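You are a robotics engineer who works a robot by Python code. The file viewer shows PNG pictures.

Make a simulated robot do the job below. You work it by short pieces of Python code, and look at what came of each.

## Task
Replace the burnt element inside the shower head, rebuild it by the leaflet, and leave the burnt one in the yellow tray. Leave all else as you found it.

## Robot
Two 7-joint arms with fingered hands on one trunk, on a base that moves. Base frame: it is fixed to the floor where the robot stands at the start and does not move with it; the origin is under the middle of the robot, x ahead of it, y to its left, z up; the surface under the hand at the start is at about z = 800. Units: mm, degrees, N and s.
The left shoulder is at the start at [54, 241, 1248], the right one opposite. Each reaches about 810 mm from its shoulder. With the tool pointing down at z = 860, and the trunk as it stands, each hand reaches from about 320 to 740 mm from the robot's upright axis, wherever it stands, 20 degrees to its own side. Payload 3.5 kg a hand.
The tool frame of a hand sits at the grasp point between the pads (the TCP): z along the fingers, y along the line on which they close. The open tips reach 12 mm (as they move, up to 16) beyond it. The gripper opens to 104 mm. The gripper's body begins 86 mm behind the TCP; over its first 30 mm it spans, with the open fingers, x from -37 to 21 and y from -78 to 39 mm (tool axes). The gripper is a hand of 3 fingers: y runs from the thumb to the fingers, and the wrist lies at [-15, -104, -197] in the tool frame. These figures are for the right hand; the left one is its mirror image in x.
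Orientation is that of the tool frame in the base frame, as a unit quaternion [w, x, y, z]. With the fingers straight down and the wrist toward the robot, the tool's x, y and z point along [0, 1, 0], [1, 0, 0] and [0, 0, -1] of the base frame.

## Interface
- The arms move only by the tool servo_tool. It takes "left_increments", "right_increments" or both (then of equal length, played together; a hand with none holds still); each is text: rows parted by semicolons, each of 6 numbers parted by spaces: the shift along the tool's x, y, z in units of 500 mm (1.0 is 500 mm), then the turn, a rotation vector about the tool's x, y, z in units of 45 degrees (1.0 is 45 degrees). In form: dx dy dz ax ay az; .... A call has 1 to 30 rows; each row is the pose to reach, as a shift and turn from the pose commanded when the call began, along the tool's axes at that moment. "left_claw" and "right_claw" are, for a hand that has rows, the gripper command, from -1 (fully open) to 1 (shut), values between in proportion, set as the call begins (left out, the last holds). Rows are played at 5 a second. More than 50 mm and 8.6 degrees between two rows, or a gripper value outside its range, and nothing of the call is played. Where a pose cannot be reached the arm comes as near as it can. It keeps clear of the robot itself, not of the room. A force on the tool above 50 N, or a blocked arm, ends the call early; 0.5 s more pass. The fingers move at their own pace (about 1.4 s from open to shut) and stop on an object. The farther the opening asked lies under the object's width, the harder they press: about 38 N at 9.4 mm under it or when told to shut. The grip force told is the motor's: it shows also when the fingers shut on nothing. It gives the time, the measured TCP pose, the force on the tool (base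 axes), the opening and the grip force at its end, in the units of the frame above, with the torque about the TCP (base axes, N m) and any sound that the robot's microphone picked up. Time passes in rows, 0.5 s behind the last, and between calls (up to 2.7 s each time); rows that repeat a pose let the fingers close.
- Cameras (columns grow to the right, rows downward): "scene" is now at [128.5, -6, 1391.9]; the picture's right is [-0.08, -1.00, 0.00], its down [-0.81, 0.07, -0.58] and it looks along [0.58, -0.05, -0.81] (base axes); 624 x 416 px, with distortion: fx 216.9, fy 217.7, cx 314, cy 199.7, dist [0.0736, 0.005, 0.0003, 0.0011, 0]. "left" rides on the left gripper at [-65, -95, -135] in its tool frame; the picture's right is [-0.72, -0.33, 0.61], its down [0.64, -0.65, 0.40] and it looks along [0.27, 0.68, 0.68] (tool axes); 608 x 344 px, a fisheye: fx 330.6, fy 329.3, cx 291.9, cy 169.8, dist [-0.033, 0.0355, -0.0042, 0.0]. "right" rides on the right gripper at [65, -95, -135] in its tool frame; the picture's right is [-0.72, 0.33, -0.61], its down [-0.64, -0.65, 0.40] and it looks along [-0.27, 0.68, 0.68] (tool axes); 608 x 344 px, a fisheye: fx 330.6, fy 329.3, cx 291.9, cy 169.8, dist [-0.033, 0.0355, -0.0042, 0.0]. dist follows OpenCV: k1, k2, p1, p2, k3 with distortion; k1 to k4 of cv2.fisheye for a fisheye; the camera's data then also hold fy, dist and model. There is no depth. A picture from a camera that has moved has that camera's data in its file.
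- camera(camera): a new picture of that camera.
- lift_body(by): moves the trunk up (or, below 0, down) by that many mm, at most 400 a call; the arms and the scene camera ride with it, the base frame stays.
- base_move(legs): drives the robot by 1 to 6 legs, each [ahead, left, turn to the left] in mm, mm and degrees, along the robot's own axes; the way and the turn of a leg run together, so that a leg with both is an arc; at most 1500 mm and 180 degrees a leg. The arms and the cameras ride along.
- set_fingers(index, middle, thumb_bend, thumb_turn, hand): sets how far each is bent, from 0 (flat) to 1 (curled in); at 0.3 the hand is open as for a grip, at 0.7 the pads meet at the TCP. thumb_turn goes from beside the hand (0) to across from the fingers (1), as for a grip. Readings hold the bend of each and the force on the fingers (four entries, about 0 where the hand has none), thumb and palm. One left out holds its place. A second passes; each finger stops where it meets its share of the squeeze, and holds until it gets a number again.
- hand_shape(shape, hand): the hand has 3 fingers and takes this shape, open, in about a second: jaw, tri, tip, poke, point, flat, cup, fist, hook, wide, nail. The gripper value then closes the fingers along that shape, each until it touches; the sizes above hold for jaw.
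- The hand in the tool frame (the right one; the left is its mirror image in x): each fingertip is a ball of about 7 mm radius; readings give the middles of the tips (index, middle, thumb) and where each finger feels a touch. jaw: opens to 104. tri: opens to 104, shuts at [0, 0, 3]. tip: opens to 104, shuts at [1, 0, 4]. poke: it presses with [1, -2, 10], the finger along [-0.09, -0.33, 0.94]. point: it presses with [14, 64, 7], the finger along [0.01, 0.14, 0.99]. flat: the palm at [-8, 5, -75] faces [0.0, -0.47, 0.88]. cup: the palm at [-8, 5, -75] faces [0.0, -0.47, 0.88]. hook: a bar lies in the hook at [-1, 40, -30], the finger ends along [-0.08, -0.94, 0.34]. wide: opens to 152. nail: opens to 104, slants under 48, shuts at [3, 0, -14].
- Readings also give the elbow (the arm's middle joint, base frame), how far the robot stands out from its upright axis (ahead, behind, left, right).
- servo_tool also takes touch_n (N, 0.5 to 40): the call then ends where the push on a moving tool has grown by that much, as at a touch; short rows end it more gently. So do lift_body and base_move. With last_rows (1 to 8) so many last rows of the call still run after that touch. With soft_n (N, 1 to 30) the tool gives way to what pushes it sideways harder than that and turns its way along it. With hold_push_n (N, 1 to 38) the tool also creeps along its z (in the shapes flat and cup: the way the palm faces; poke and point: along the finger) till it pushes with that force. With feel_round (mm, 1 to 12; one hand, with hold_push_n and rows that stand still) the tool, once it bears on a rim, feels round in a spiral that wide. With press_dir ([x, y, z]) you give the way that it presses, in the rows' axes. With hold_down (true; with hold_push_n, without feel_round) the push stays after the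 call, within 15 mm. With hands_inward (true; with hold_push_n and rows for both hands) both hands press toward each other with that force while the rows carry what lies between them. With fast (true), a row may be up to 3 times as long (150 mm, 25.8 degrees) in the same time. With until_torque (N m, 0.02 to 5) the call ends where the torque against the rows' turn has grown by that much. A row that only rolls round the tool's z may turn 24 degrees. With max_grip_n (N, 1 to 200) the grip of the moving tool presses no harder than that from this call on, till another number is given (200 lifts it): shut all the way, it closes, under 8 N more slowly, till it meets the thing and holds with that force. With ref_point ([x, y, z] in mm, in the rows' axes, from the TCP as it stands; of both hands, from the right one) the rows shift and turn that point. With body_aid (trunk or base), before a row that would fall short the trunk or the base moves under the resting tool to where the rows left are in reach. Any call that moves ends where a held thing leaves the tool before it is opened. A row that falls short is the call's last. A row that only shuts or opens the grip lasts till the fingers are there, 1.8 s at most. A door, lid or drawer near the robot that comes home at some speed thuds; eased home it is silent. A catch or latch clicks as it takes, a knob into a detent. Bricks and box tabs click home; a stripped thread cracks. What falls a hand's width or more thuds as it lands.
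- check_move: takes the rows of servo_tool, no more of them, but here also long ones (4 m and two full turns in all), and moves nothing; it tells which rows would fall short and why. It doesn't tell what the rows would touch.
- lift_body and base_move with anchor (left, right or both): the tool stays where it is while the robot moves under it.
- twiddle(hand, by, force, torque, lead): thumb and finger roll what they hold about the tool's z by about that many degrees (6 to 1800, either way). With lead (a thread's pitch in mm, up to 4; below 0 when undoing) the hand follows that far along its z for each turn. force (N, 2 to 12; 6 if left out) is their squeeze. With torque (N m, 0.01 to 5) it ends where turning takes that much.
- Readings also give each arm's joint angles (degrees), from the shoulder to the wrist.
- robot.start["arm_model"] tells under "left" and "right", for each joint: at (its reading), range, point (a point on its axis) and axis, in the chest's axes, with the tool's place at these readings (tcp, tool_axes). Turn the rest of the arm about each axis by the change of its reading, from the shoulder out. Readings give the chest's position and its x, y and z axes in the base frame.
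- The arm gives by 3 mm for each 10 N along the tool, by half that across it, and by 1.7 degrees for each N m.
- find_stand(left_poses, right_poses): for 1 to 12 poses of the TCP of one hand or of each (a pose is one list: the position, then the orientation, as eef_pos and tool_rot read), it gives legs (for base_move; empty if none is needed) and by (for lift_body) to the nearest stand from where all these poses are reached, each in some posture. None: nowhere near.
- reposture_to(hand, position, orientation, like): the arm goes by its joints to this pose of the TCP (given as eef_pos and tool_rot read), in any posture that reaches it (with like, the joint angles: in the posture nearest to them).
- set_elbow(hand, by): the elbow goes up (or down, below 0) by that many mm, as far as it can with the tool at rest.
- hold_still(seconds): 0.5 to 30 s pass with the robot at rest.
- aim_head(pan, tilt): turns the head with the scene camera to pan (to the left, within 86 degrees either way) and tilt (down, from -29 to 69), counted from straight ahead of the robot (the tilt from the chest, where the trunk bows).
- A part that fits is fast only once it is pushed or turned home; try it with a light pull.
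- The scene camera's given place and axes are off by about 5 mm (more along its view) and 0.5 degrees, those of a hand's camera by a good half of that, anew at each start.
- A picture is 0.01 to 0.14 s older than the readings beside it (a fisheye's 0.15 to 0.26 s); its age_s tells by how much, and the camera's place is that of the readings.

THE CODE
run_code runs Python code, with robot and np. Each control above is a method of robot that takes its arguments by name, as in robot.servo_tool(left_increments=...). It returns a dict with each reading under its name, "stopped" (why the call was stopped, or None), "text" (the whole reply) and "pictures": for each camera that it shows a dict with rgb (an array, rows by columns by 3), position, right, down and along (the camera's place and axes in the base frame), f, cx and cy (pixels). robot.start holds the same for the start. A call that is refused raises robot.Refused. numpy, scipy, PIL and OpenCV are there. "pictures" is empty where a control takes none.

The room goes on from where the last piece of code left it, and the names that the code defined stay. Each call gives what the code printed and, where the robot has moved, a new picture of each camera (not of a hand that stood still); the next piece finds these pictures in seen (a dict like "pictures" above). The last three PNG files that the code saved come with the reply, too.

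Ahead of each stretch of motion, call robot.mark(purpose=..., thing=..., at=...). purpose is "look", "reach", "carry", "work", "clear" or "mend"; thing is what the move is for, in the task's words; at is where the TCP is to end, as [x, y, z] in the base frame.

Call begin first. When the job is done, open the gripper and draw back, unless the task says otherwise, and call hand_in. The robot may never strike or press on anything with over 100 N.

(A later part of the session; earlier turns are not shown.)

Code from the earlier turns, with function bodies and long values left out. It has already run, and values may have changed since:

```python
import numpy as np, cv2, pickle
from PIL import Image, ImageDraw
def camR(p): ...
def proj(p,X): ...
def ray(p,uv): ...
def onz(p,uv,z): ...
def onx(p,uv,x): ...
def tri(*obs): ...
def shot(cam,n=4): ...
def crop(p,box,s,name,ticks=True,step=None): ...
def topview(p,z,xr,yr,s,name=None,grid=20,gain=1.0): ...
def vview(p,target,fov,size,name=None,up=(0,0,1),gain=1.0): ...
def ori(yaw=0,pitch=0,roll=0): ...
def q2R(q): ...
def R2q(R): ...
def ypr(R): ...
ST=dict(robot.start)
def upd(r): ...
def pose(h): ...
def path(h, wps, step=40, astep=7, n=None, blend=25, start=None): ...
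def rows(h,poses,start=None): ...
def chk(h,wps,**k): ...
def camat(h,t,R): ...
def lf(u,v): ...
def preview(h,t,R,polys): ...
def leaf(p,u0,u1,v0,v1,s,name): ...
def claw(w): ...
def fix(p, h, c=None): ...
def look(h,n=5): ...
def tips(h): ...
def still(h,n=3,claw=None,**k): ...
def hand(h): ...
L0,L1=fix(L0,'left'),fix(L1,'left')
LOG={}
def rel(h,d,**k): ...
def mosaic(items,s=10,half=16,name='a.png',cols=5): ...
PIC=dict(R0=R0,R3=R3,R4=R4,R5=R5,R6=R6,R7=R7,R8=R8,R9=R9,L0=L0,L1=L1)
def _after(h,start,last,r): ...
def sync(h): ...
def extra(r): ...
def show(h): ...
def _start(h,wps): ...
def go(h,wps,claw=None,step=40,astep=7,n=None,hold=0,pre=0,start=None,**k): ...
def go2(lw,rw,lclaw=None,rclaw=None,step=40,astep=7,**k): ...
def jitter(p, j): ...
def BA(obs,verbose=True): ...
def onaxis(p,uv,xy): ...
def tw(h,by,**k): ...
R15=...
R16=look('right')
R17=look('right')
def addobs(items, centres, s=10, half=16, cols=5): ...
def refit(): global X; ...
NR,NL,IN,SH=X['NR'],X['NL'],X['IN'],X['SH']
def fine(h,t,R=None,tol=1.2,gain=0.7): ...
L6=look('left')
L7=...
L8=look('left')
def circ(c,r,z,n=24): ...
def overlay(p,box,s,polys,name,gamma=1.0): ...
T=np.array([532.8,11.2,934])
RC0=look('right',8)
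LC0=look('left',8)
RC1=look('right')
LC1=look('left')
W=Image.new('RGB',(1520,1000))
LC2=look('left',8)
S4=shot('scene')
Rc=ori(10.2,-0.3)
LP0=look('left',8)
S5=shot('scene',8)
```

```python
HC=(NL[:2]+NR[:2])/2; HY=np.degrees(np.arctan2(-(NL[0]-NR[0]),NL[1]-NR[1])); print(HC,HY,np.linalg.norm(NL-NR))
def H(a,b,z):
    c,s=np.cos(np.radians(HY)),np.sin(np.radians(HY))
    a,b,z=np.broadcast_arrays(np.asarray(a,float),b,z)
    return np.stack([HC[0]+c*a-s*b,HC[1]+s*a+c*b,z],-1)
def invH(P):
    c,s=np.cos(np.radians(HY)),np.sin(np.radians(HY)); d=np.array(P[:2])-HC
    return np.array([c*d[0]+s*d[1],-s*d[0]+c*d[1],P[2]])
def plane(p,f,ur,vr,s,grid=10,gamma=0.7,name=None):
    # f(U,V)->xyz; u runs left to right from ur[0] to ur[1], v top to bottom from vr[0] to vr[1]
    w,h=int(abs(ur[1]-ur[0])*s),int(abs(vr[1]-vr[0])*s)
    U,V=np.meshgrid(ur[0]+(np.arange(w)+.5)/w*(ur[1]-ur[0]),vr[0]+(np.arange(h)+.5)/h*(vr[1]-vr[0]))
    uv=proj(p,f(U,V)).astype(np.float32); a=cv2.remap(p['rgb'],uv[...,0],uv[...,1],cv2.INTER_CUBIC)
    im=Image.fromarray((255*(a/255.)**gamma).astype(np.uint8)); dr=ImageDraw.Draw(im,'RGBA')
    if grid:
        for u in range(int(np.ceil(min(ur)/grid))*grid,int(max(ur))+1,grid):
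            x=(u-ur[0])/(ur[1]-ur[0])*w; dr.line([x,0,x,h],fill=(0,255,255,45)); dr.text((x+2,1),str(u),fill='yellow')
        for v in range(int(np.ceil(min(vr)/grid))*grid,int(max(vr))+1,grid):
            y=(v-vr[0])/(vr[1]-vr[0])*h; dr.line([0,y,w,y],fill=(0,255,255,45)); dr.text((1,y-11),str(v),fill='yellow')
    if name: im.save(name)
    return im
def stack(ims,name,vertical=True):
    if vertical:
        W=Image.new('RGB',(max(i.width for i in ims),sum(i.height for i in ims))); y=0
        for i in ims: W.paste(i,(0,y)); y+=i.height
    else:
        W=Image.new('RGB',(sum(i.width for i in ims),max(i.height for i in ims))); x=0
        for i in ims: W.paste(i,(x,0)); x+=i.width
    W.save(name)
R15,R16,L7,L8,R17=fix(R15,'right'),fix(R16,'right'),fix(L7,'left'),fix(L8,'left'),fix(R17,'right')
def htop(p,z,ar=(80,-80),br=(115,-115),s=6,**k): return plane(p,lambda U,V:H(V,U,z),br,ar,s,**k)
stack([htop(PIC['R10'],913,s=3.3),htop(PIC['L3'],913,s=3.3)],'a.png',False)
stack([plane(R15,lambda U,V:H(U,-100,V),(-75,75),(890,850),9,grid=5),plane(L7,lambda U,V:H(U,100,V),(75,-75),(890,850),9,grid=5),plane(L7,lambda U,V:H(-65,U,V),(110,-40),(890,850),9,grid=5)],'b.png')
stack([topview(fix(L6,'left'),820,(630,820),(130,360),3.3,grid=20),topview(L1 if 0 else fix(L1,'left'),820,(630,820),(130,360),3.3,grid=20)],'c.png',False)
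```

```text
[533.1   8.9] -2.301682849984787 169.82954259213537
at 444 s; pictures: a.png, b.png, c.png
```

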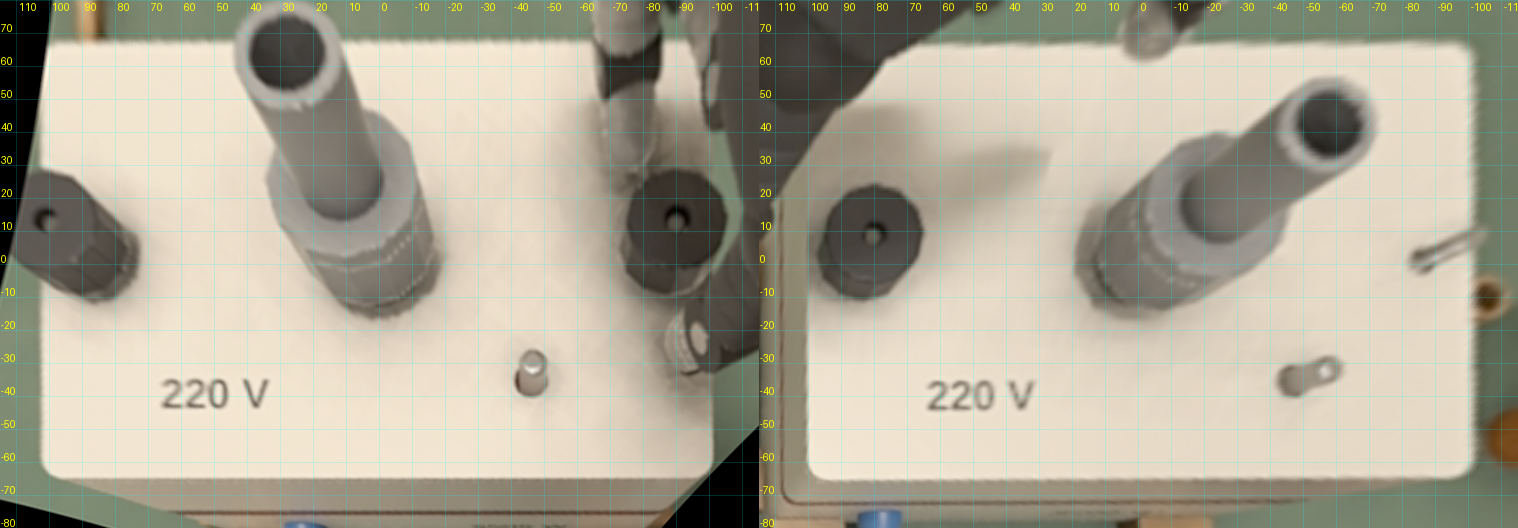

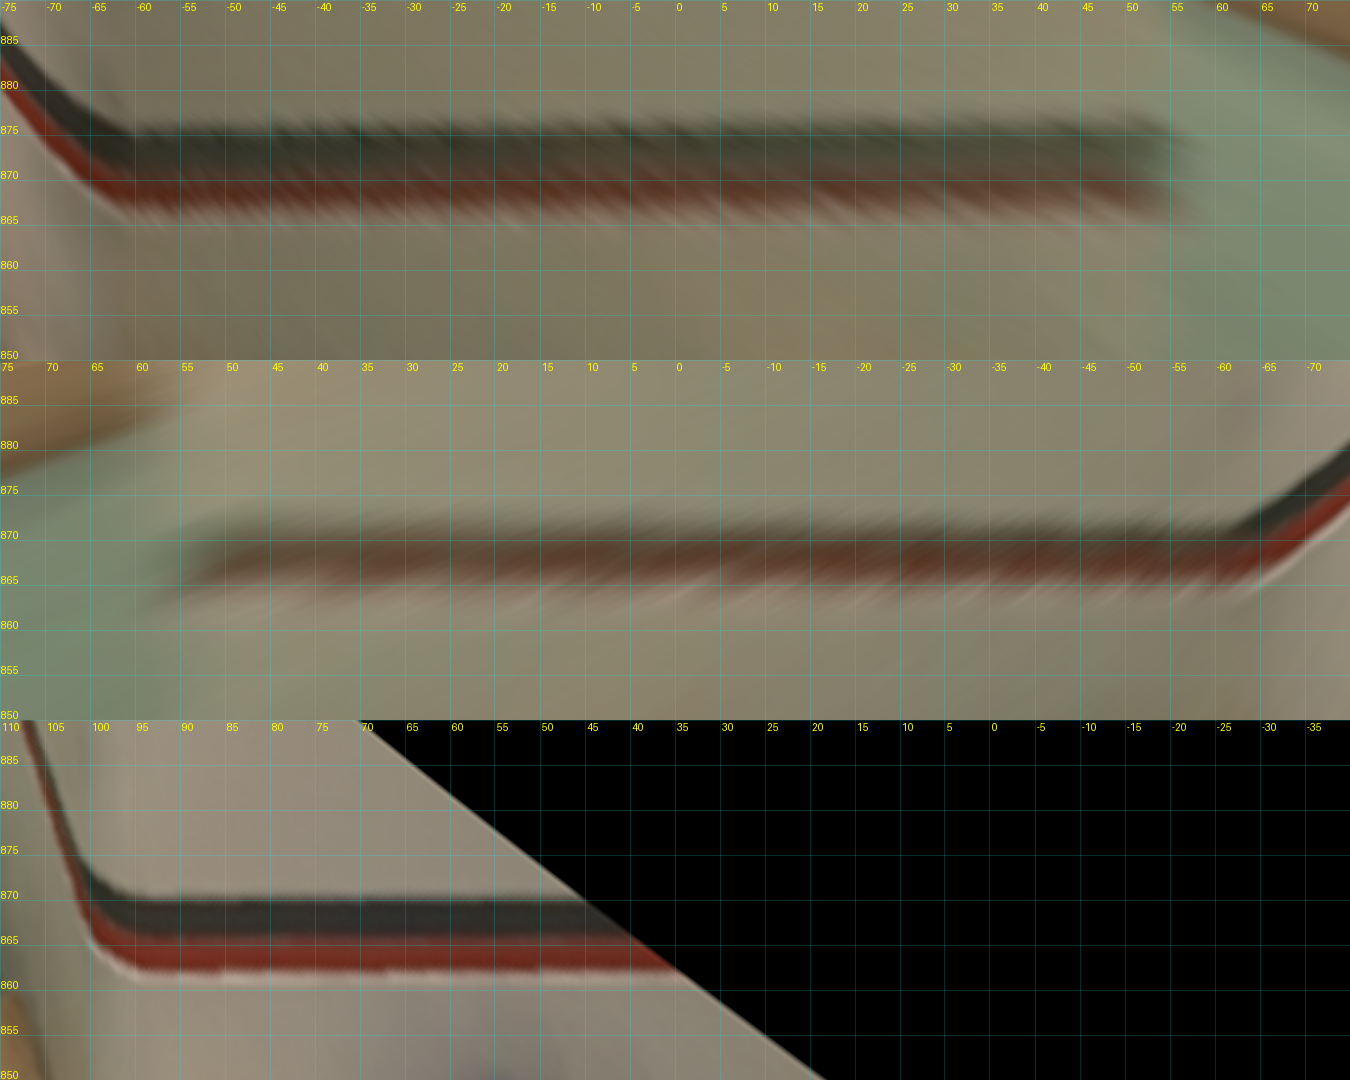

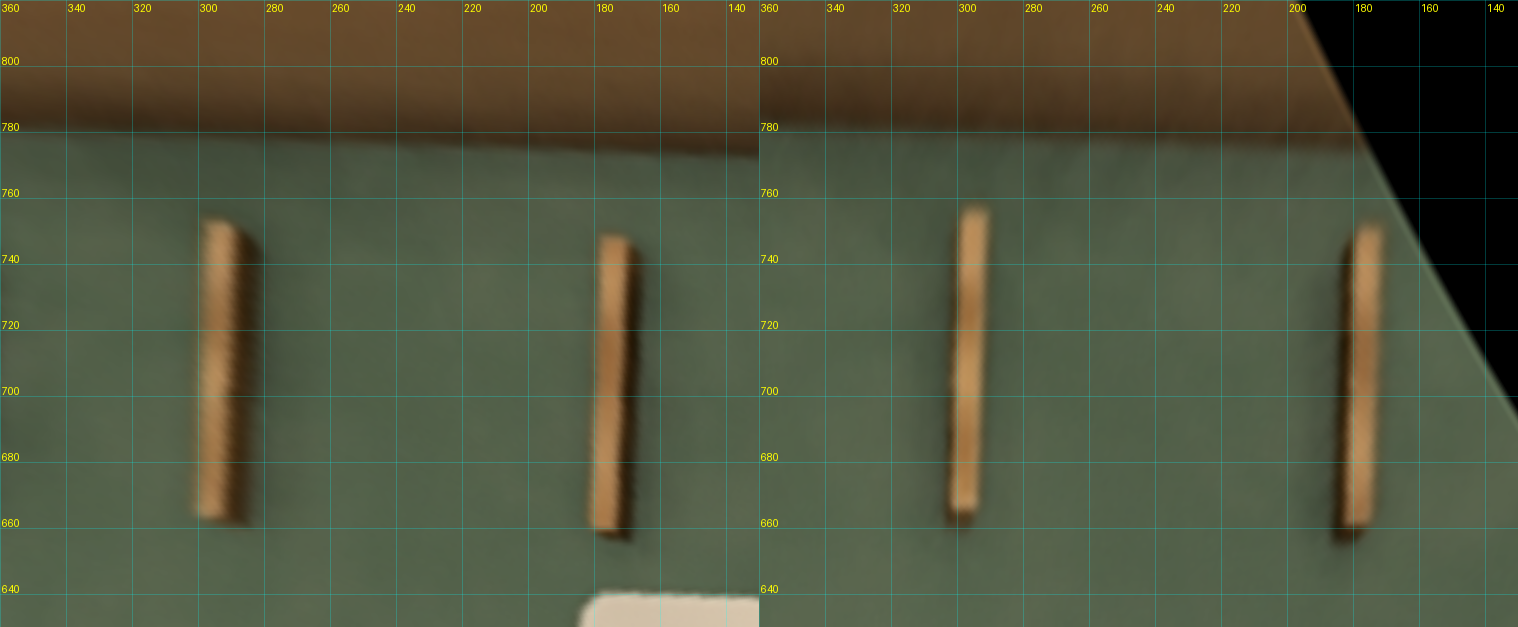

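```python
def PP(p,R): return [float(x) for x in p]+R2q(R)
Lp=[PP((533,9,868),ori(-2)),PP((533,9,945),ori(-2)),PP((682,237,816),ori(-2)),PP((682,237,900),ori(-2)),PP((570,385,840),ori(-2)),PP((533,9,850),ori(-2))]
Rp=[PP((533,9,850),ori(-2)),PP((533,9,950),ori(-2)),PP((690,-452,845),ori(-5)),PP((690,-452,920),ori(-5)),PP((658,-241,872),ori(10)),PP((533,9,1014),ori(10))]
print(robot.find_stand(left_poses=Lp)['text']); print(robot.find_stand(right_poses=Rp)['text']); print(robot.find_stand(left_poses=Lp,right_poses=Rp)['text'])
chk('left',[((682,237,900),ori(-2)),((682,237,816),ori(-2))])
chk('left',[((570,385,900),ori(-2)),((570,385,840),ori(-2))])
chk('right',[((690,-452,920),ori(-5)),((690,-452,845),ori(-5))])
chk('right',[((685,-445,920),ori(-10,8)),((685,-445,845),ori(-10,8))])
stack([topview(S5,812,(600,820),(-600,-330),3,grid=20),topview(S5,840,(600,820),(-600,-330),3,grid=20)],'a.png',False)
```

```text
legs: []
by: -200.0
legs: [[75.0, -75.0, 0.0]]
by: -100.0
legs: [[75.0, -75.0, 0.0]]
by: -100.0
left every row is in reach
left fingertips at the last pose, as now bent (base frame): [[709.0, 236.0, 811.0], [678.0, 246.0, 862.0], [654.0, 238.0, 812.0]]
left every row is in reach
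left fingertips at the last pose, as now bent (base frame): [[597.0, 384.0, 835.0], [566.0, 394.0, 886.0], [542.0, 386.0, 836.0]]
right right hand would fall short: row 6, 7, 8, 9 (row 6: the arm is stretched; short by 8.0 mm and 1.0 degrees; the last pose is in reach with the trunk moved by -150.0 mm; with body_aid the robot looks for a place from which the rows are in reach)
right fingertips at the last pose, as now bent (base frame): [[712.0, -447.0, 842.0], [708.0, -464.0, 842.0], [667.0, -449.0, 843.0]]
right right hand would fall short: row 9 (row 9: the arm is stretched; short by 10.0 mm and 0.0 degrees; the last pose is in reach with the trunk moved by -100.0 mm; with body_aid the robot looks for a place from which the rows are in reach)
right fingertips at the last pose, as now bent (base frame): [[708.0, -442.0, 845.0], [703.0, -459.0, 845.0], [663.0, -440.0, 840.0]]
at 444 s; pictures: scene, a.png
```

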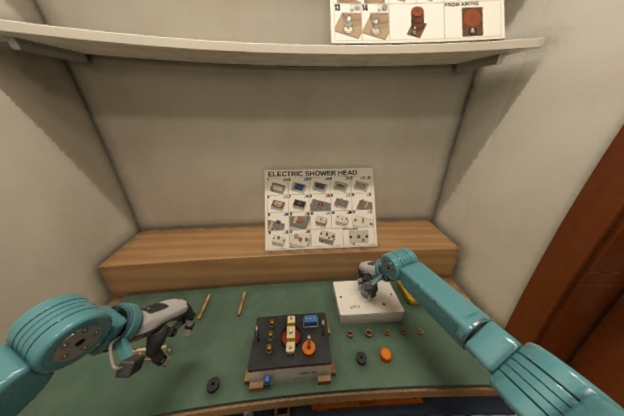

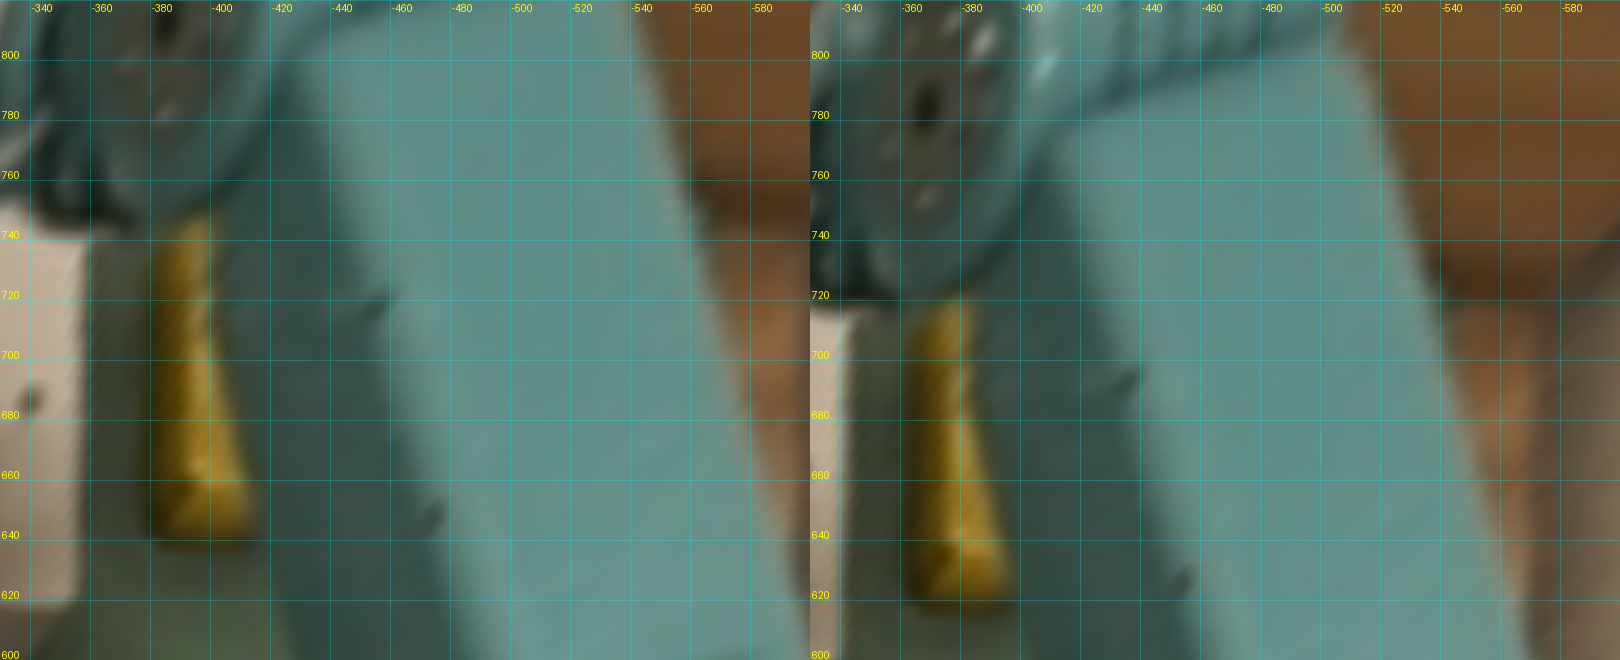

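```python
box=lambda a,b,z:[H(-a,-b,z),H(a,-b,z),H(a,b,z),H(-a,b,z),H(-a,-b,z)]
def dens(poly,n=8): return [p+(q-p)*t for p,q in zip(poly[:-1],poly[1:]) for t in np.linspace(0,1,n)]
polys=[dens(box(64,100,872)),dens(box(64,100,812)),[H(0,85,872),H(0,85,928)],[H(0,-85,872),H(0,-85,928)]]
c=[((560,-190,960),ori(40,0)),((570,-170,960),ori(45,0)),((580,-180,970),ori(50,5)),((560,-150,960),ori(35,5))]
W=Image.new('RGB',(1216,688))
for i,(t,R) in enumerate(c): W.paste(preview('right',t,R,polys),(608*(i%2),344*(i//2)))
W.save('a.png')
robot.mark(purpose='clear',thing='cover',at=[570,-170,960])
r=still('right',1,claw=claw(60))
RC5=look('right',8); LOG['cover_open']=pose('right')
p,R=pose('right')
r=go('right',[(p+[0,0,62],R),((625,-215,960),ori(25,0)),((570,-170,960),ori(45,0))])
RP1=look('right',8)
```

```text
right p [ 658.  -241.2  871.9] ypr [10.3 -0.3 -0.4] F [-0.9, 0.2, 0.0] T [-0.01, 0.0, 0.0] w 59.6 g 0.1 | t 445.3
right p [ 570.6 -171.4  961.2] ypr [45.  -0.2  0.2] F [-0.9, -0.4, -0.1] T [0.01, -0.01, 0.02] w 60.0 g 0.1 | t 447.3
at 447 s; pictures: scene, right, a.png
```

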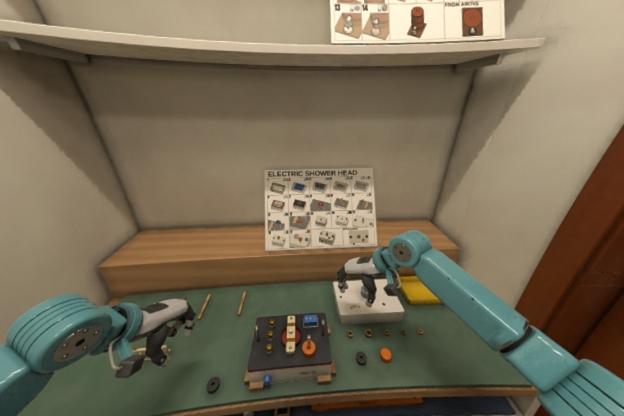

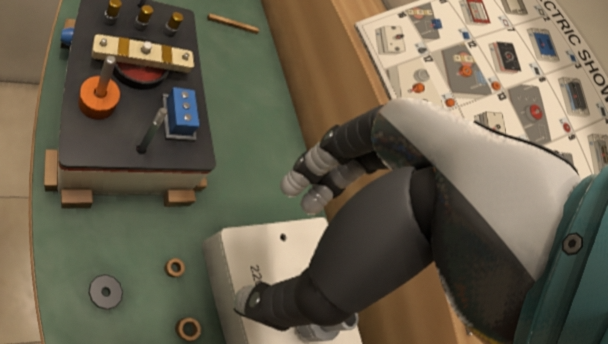

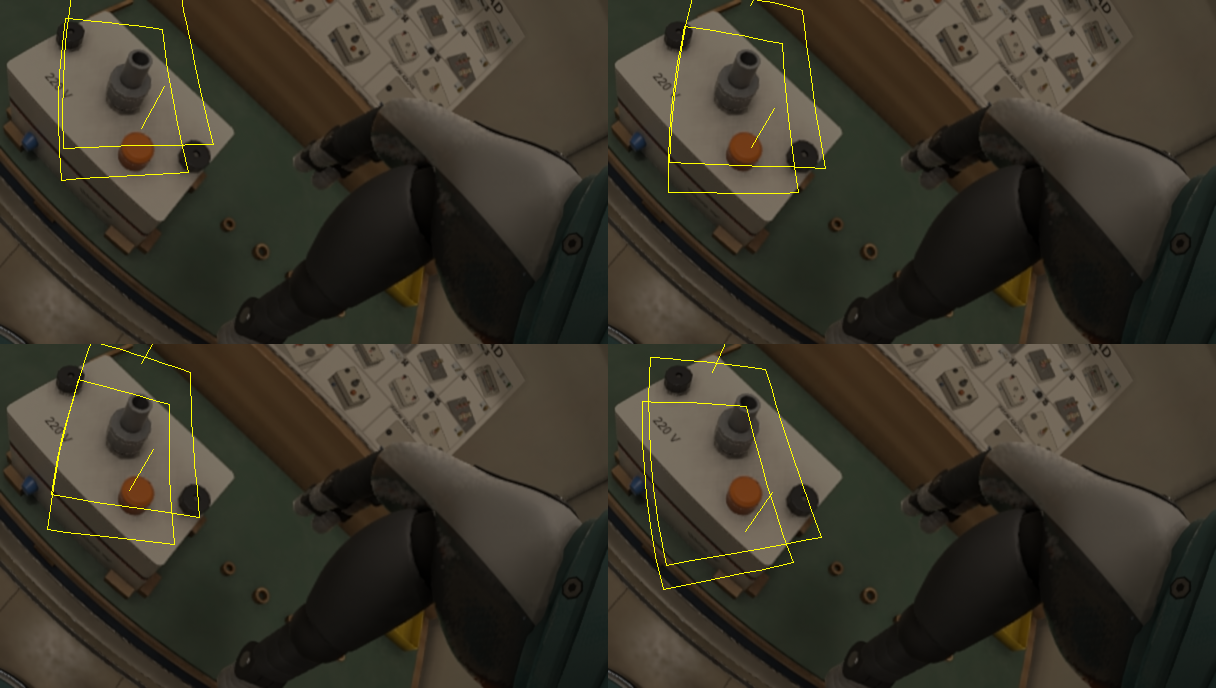

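```python
robot.mark(purpose='reach',thing='divider plate with its parts',at=[533,9,868])
r=upd(robot.lift_body(by=-110,anchor='both')); show('left'); show('right'); extra(r); sync('left'); sync('right')
print(ST['chest position'],ST['chest axes'],ST['left_elbow'],ST['right_elbow'],ST['left_joint angles'],ST['right_joint angles'])
r=upd(robot.hand_shape(shape='wide',hand='left')); show('left'); hand('left')
chk('left',[((530,100,965),ori(-5)),((533,9,950),ori(HY)),((533,9,868),ori(HY))])
r=go('left',[((535,110,962),ori(-8))]); hand('left')
LP1=look('left',8); RP2=look('right',8)
stack([htop(LP1,872,s=3.4,gamma=.55),htop(RP2,872,s=3.4,gamma=.55)],'a.png',False)
crop(dict(rgb=(255*(LP1['rgb']/255.)**0.6).astype(np.uint8)),(300,40,600,300),4.5,'b.png')
```

```text
left p [489.4 246.8 966.7] ypr [-20.   -0.2   0.1] F [-0.4, 0.2, 0.2] T [-0.01, 0.0, 0.05] w 40.0 g 0.1 | t 449.7
right p [ 570.6 -171.5  961.7] ypr [45.  -0.2  0.2] F [0.2, 0.0, 0.2] T [0.01, 0.01, 0.02] w 60.0 g 0.1 | t 449.7
[62.5, 0.2, 1152.3] [[0.9848, 0.0, -0.1735], [0.0, 1.0, 0.0], [0.1735, 0.0, 0.9848]] [235.0, 447.1, 990.2] [310.0, -392.3, 1016.1] [46.8, 44.8, -18.1, 124.9, 53.9, -97.1, 22.7] [64.5, 33.3, -34.4, 97.7, 62.9, -86.7, -3.7]
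left p [489.3 246.7 966.5] ypr [-20.   -0.2   0.1] F [0.6, 0.1, 0.2] T [0.01, 0.04, 0.01] w 150.9 g 0.0 | t 450.6
   tips [[-4.7, 81.1, -12.3], [10.3, 76.5, -10.6], [2.0, -82.0, -13.5]] ff [0.1, 0.0, 0.0, 0.0, 0.0, 0.0]
left every row is in reach
left fingertips at the last pose, as now bent (base frame): [[614.0, 1.0, 881.0], [611.0, 17.0, 879.0], [451.0, 15.0, 880.0]]
left p [535.5 111.5 961.4] ypr [-7.9  0.1  0.1] F [-0.9, -0.2, -0.2] T [-0.01, 0.0, -0.01] w 151.7 g 0.0 | t 452.1
   tips [[-5.3, 81.8, -13.5], [11.0, 82.9, -13.7], [0.3, -83.8, -15.2]] ff [0.0, 0.0, 0.1, 0.0, 0.0, 0.1]
at 452 s; pictures: scene, left, a.png, b.png
```

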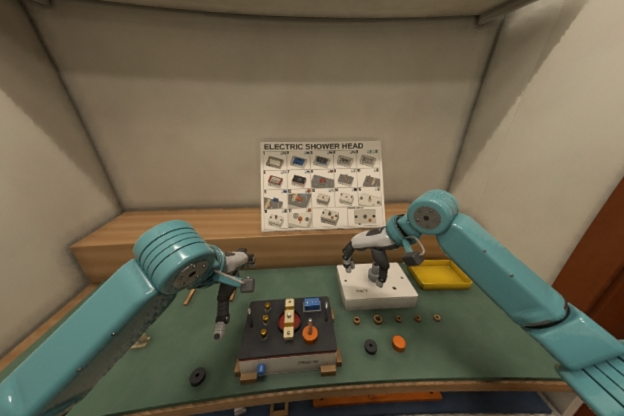

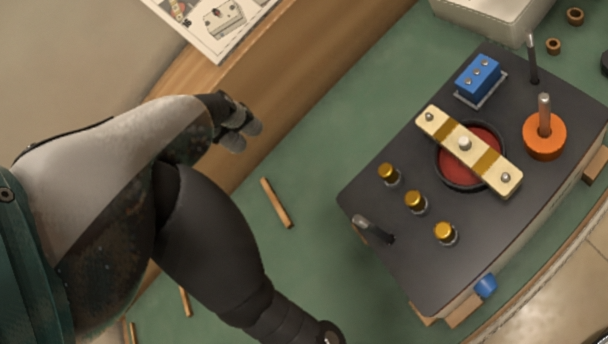

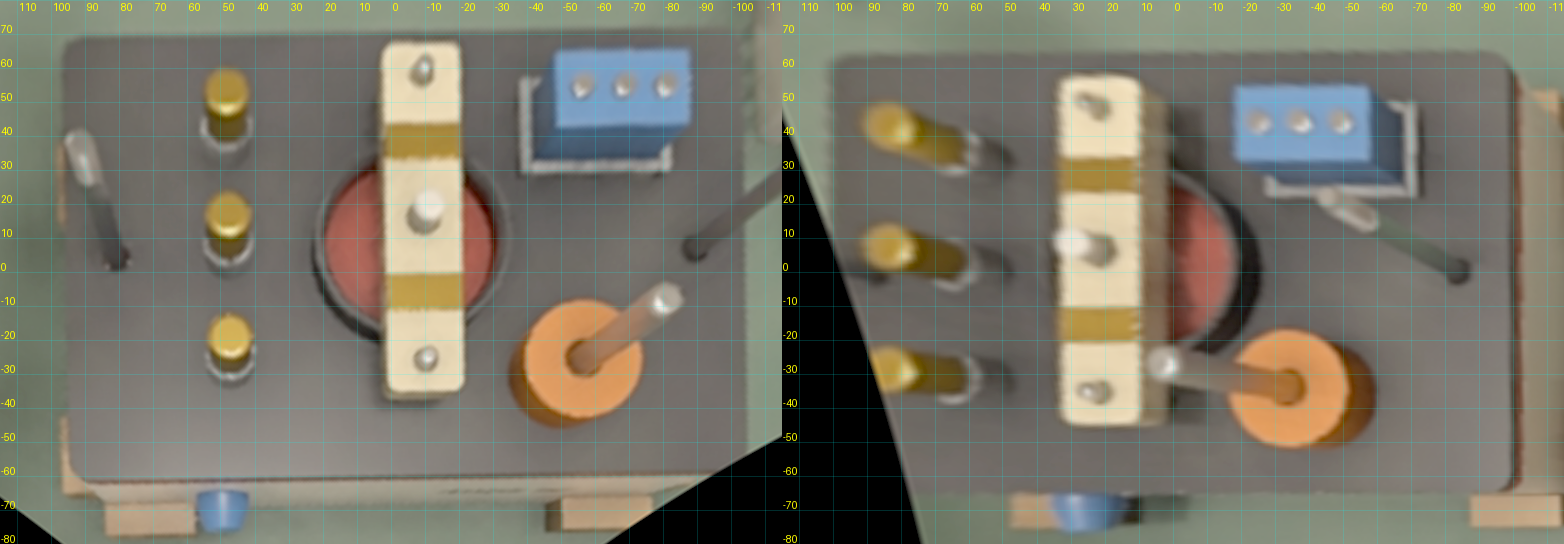

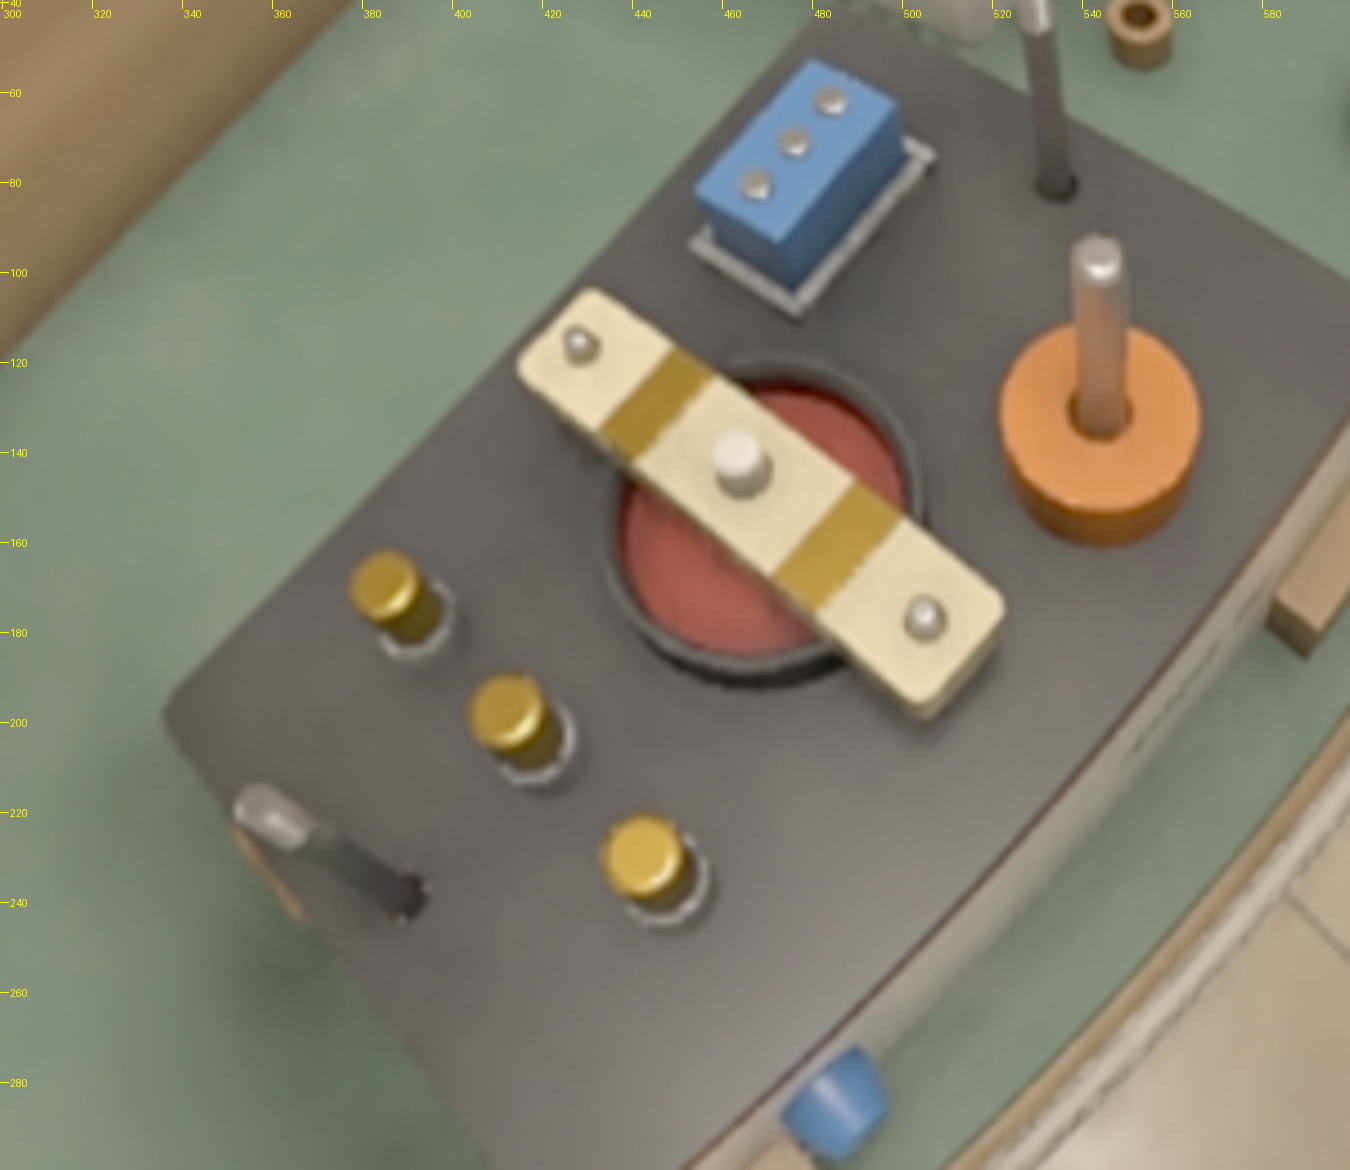

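```python
print(LP1['raw']['age_s'],LP1['raw']['position'],LP1['raw']['along'])
for i in range(3):
    r=robot.camera(camera='left'); p=r['pictures']['left']; print(r.get('clock'),p['age_s'],p['position'],p['along'].round(4).tolist(),np.abs(p['rgb'].astype(float)-LP1['rgb']).mean())
print(r['text'])
LP2=look('left',8); RP2=look('right',8)
stack([htop(LP2,872,s=3.4,gamma=.55),htop(RP2,872,s=3.4,gamma=.55)],'a.png',False)
```

```text
0.211 [ 432.1   60.4 1095. ] [ 0.7  0.2 -0.7]
None 0.211 [ 432.1   60.4 1095. ] [0.7158, 0.1745, -0.6761] 1.4913205069359445
None 0.211 [ 432.1   60.4 1095. ] [0.7158, 0.1745, -0.6761] 3.2170558573031416
None 0.211 [ 432.1   60.4 1095. ] [0.7158, 0.1745, -0.6761] 5.9572878416972666
taken
at 452 s; pictures: a.png
```

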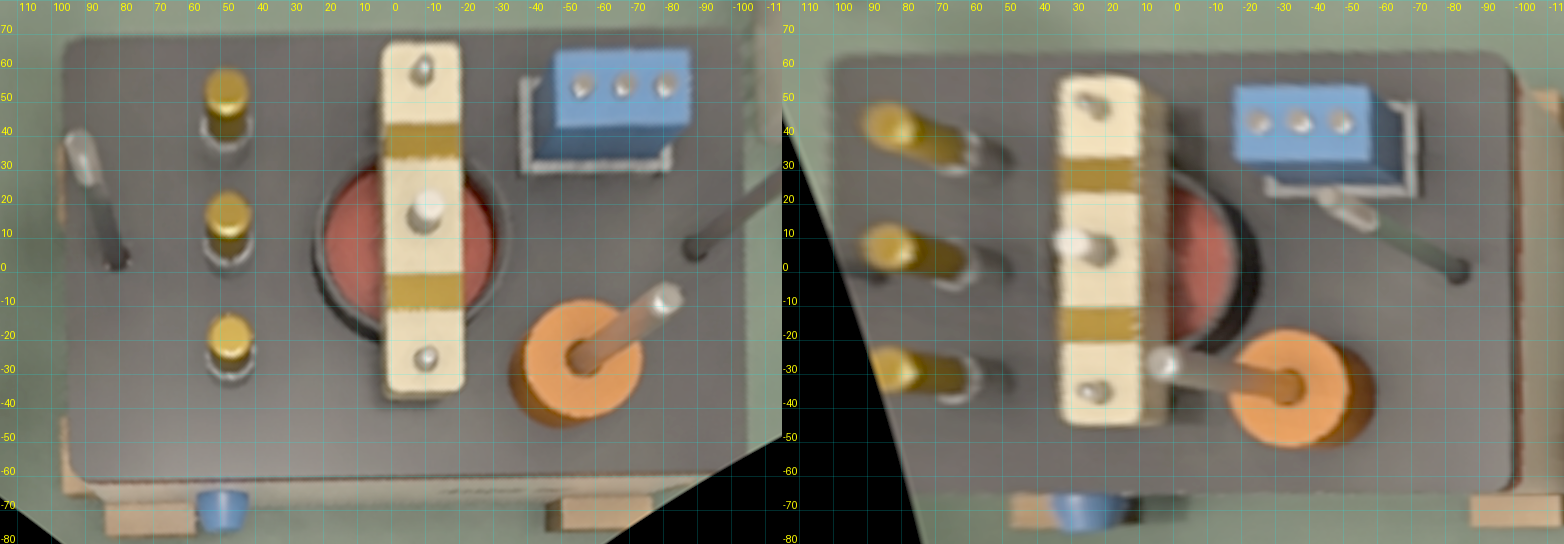

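```python
def rest(t=0.5):
    r=upd(robot.hold_still(seconds=t)); return r
r=rest(); show('left'); show('right')
LP2=look('left',8); RP2=look('right',8)
print(LP2['raw']['position'],LP2['raw']['along'].round(4).tolist())
stack([htop(LP2,872,s=3.4,gamma=.55),htop(RP2,872,s=3.4,gamma=.55)],'a.png',False)
```

```text
left p [535.5 111.9 961.3] ypr [-7.9  0.2 -0.1] F [0.6, 0.7, -0.1] T [-0.02, 0.06, 0.0] w 151.7 g 0.0 | t 452.6
right p [ 570.5 -171.3  961.3] ypr [45.  -0.2  0.2] F [-1.4, 0.0, -0.7] T [0.0, 0.02, 0.0] w 60.0 g 0.1 | t 452.6
[ 430.8   60.8 1095. ] [0.7163, 0.1703, -0.6768]
at 453 s; pictures: scene, a.png
```

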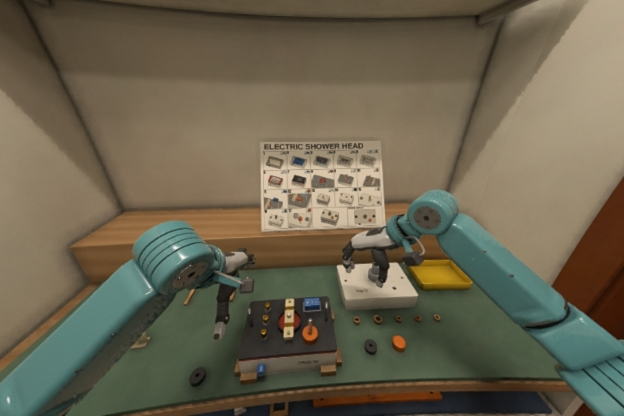

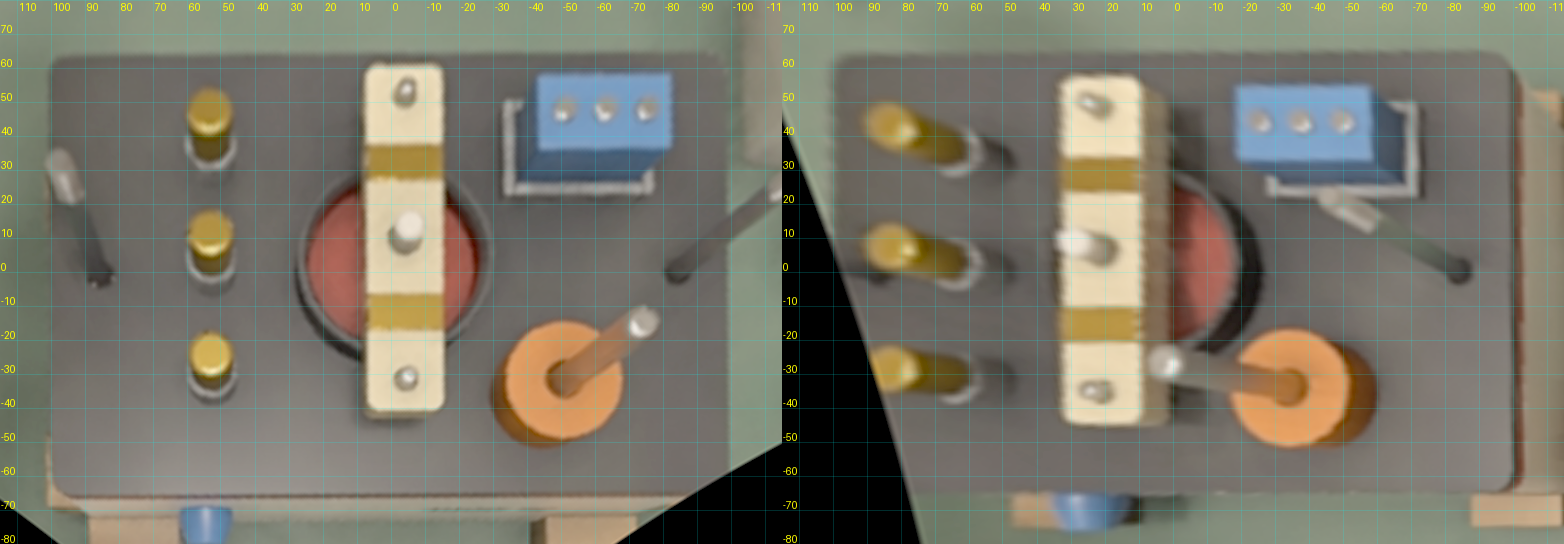

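```python
PIC.update(LP2=LP2,RP2=RP2)
def claww(w): return float(np.clip(1-2*w/152,-1,1))
G=H(-0.5,-3.5,0); RG=ori(HY)
r=go('left',[((533,50,962),ori(-4)),((G[0],G[1],945),RG),((G[0],G[1],892),RG)],claw=claww(140),hold=2,step=30); hand('left')
print(np.array([invH(t) for t in tips('left')]))
LP3=look('left',8); RP3=look('right',8)
crop(dict(rgb=(255*(RP3['rgb']/255.)**0.6).astype(np.uint8)),(20,0,280,200),5,'a.png')
```

```text
left p [531.4   4.9 892.7] ypr [-2.3 -0.1 -0.1] F [0.3, -0.8, -0.5] T [0.01, 0.02, -0.02] w 141.2 g 0.1 | t 454.4
   tips [[-5.6, 75.9, -9.7], [11.0, 76.9, -8.0], [-1.1, -77.1, -8.8]] ff [0.0, 0.1, 0.0, 0.0, 0.0, 0.0]
[[ 74.4  -9.6 902.3]
 [ 75.4   7.  900.6]
 [-78.6  -5.2 901.6]]
at 454 s; pictures: scene, left, a.png
```

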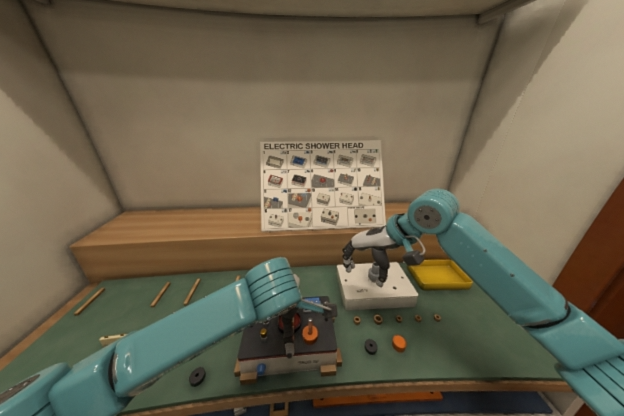

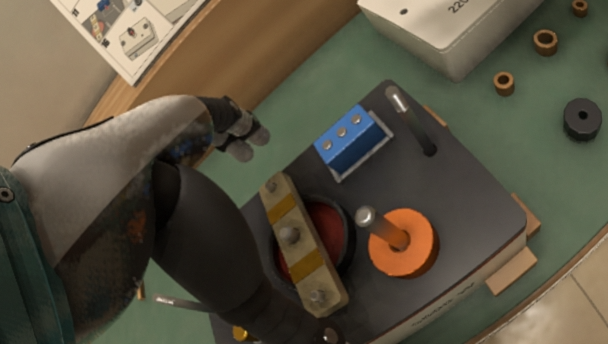

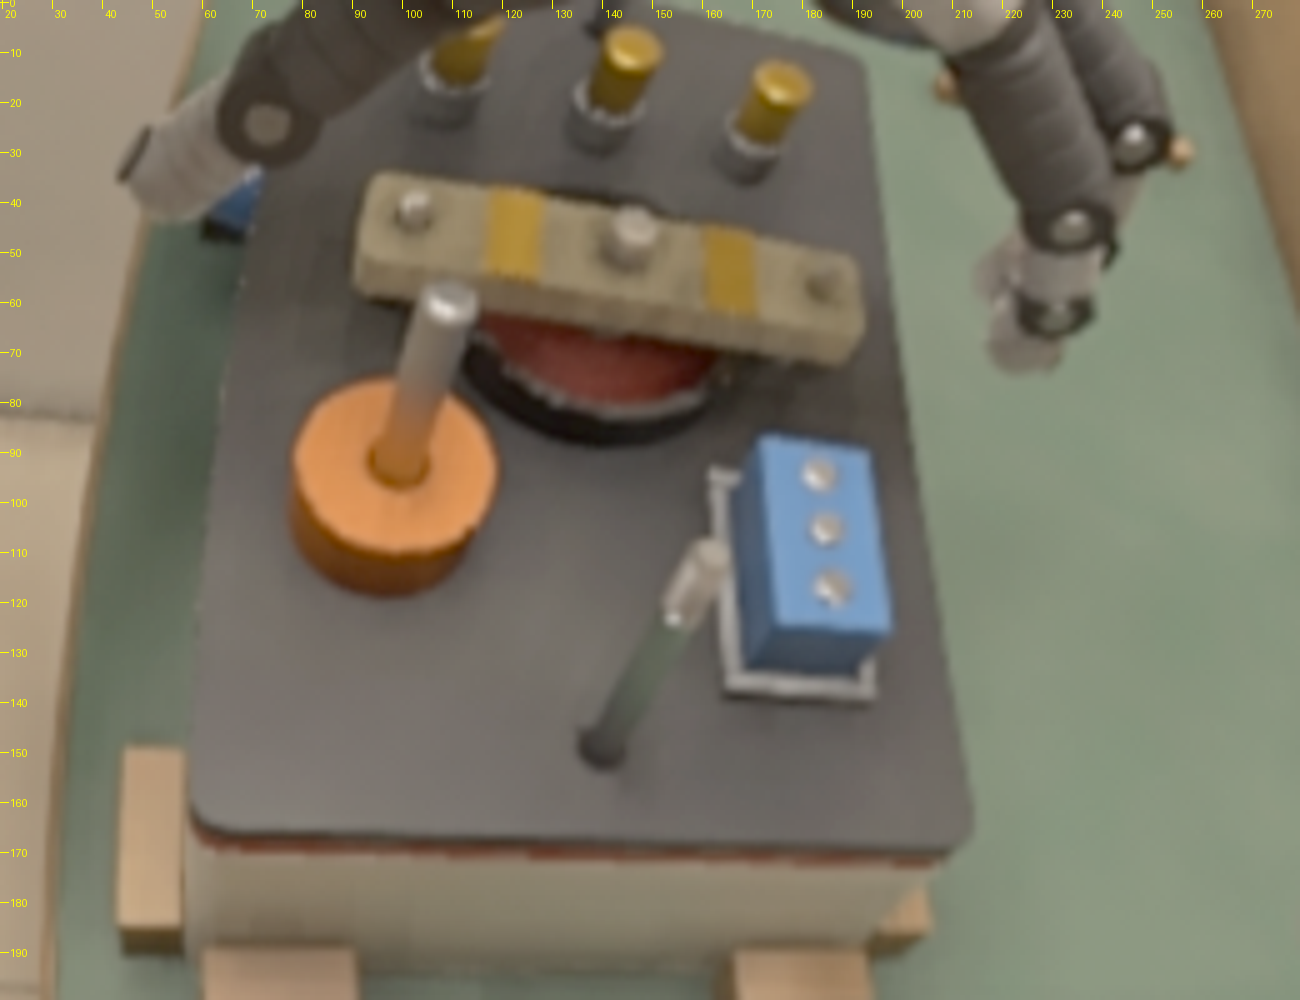

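```python
im=plane(RP3,lambda U,V:H(U,-6,V),(-100,100),(960,860),7.5,gamma=.55)
dr=ImageDraw.Draw(im)
for t in tips('left'):
    a,b,z=invH(t); x,y=(a+100)*7.5,(960-z)*7.5; dr.ellipse([x-52,y-52,x+52,y+52],outline='cyan')
im.save('a.png')
print(ST['left_bend'])
def gam(p,g=.6): return dict(p,rgb=(255*(p['rgb']/255.)**g).astype(np.uint8))
overlay(RP3,(80,20,220,130),8,[circ(H(0,0,0),28,872),circ(H(0,0,0),28,882),[H(-48,-11,898),H(48,-11,898)],[H(-48,-11,888),H(48,-11,888)],circ(H(0,52,0),6,897)],'b.png',gamma=.55)
overlay(LP0,(390,0,520,100),8,[circ(H(0,0,0),28,872),circ(H(0,0,0),28,882),[H(-48,11,898),H(48,11,898)],[H(-48,11,888),H(48,11,888)],circ(H(0,52,0),6,897)],'c.png',gamma=.55)
```

```text
[0.2, 0.2, 0.0, 1.0]
at 454 s; pictures: a.png, b.png, c.png
```

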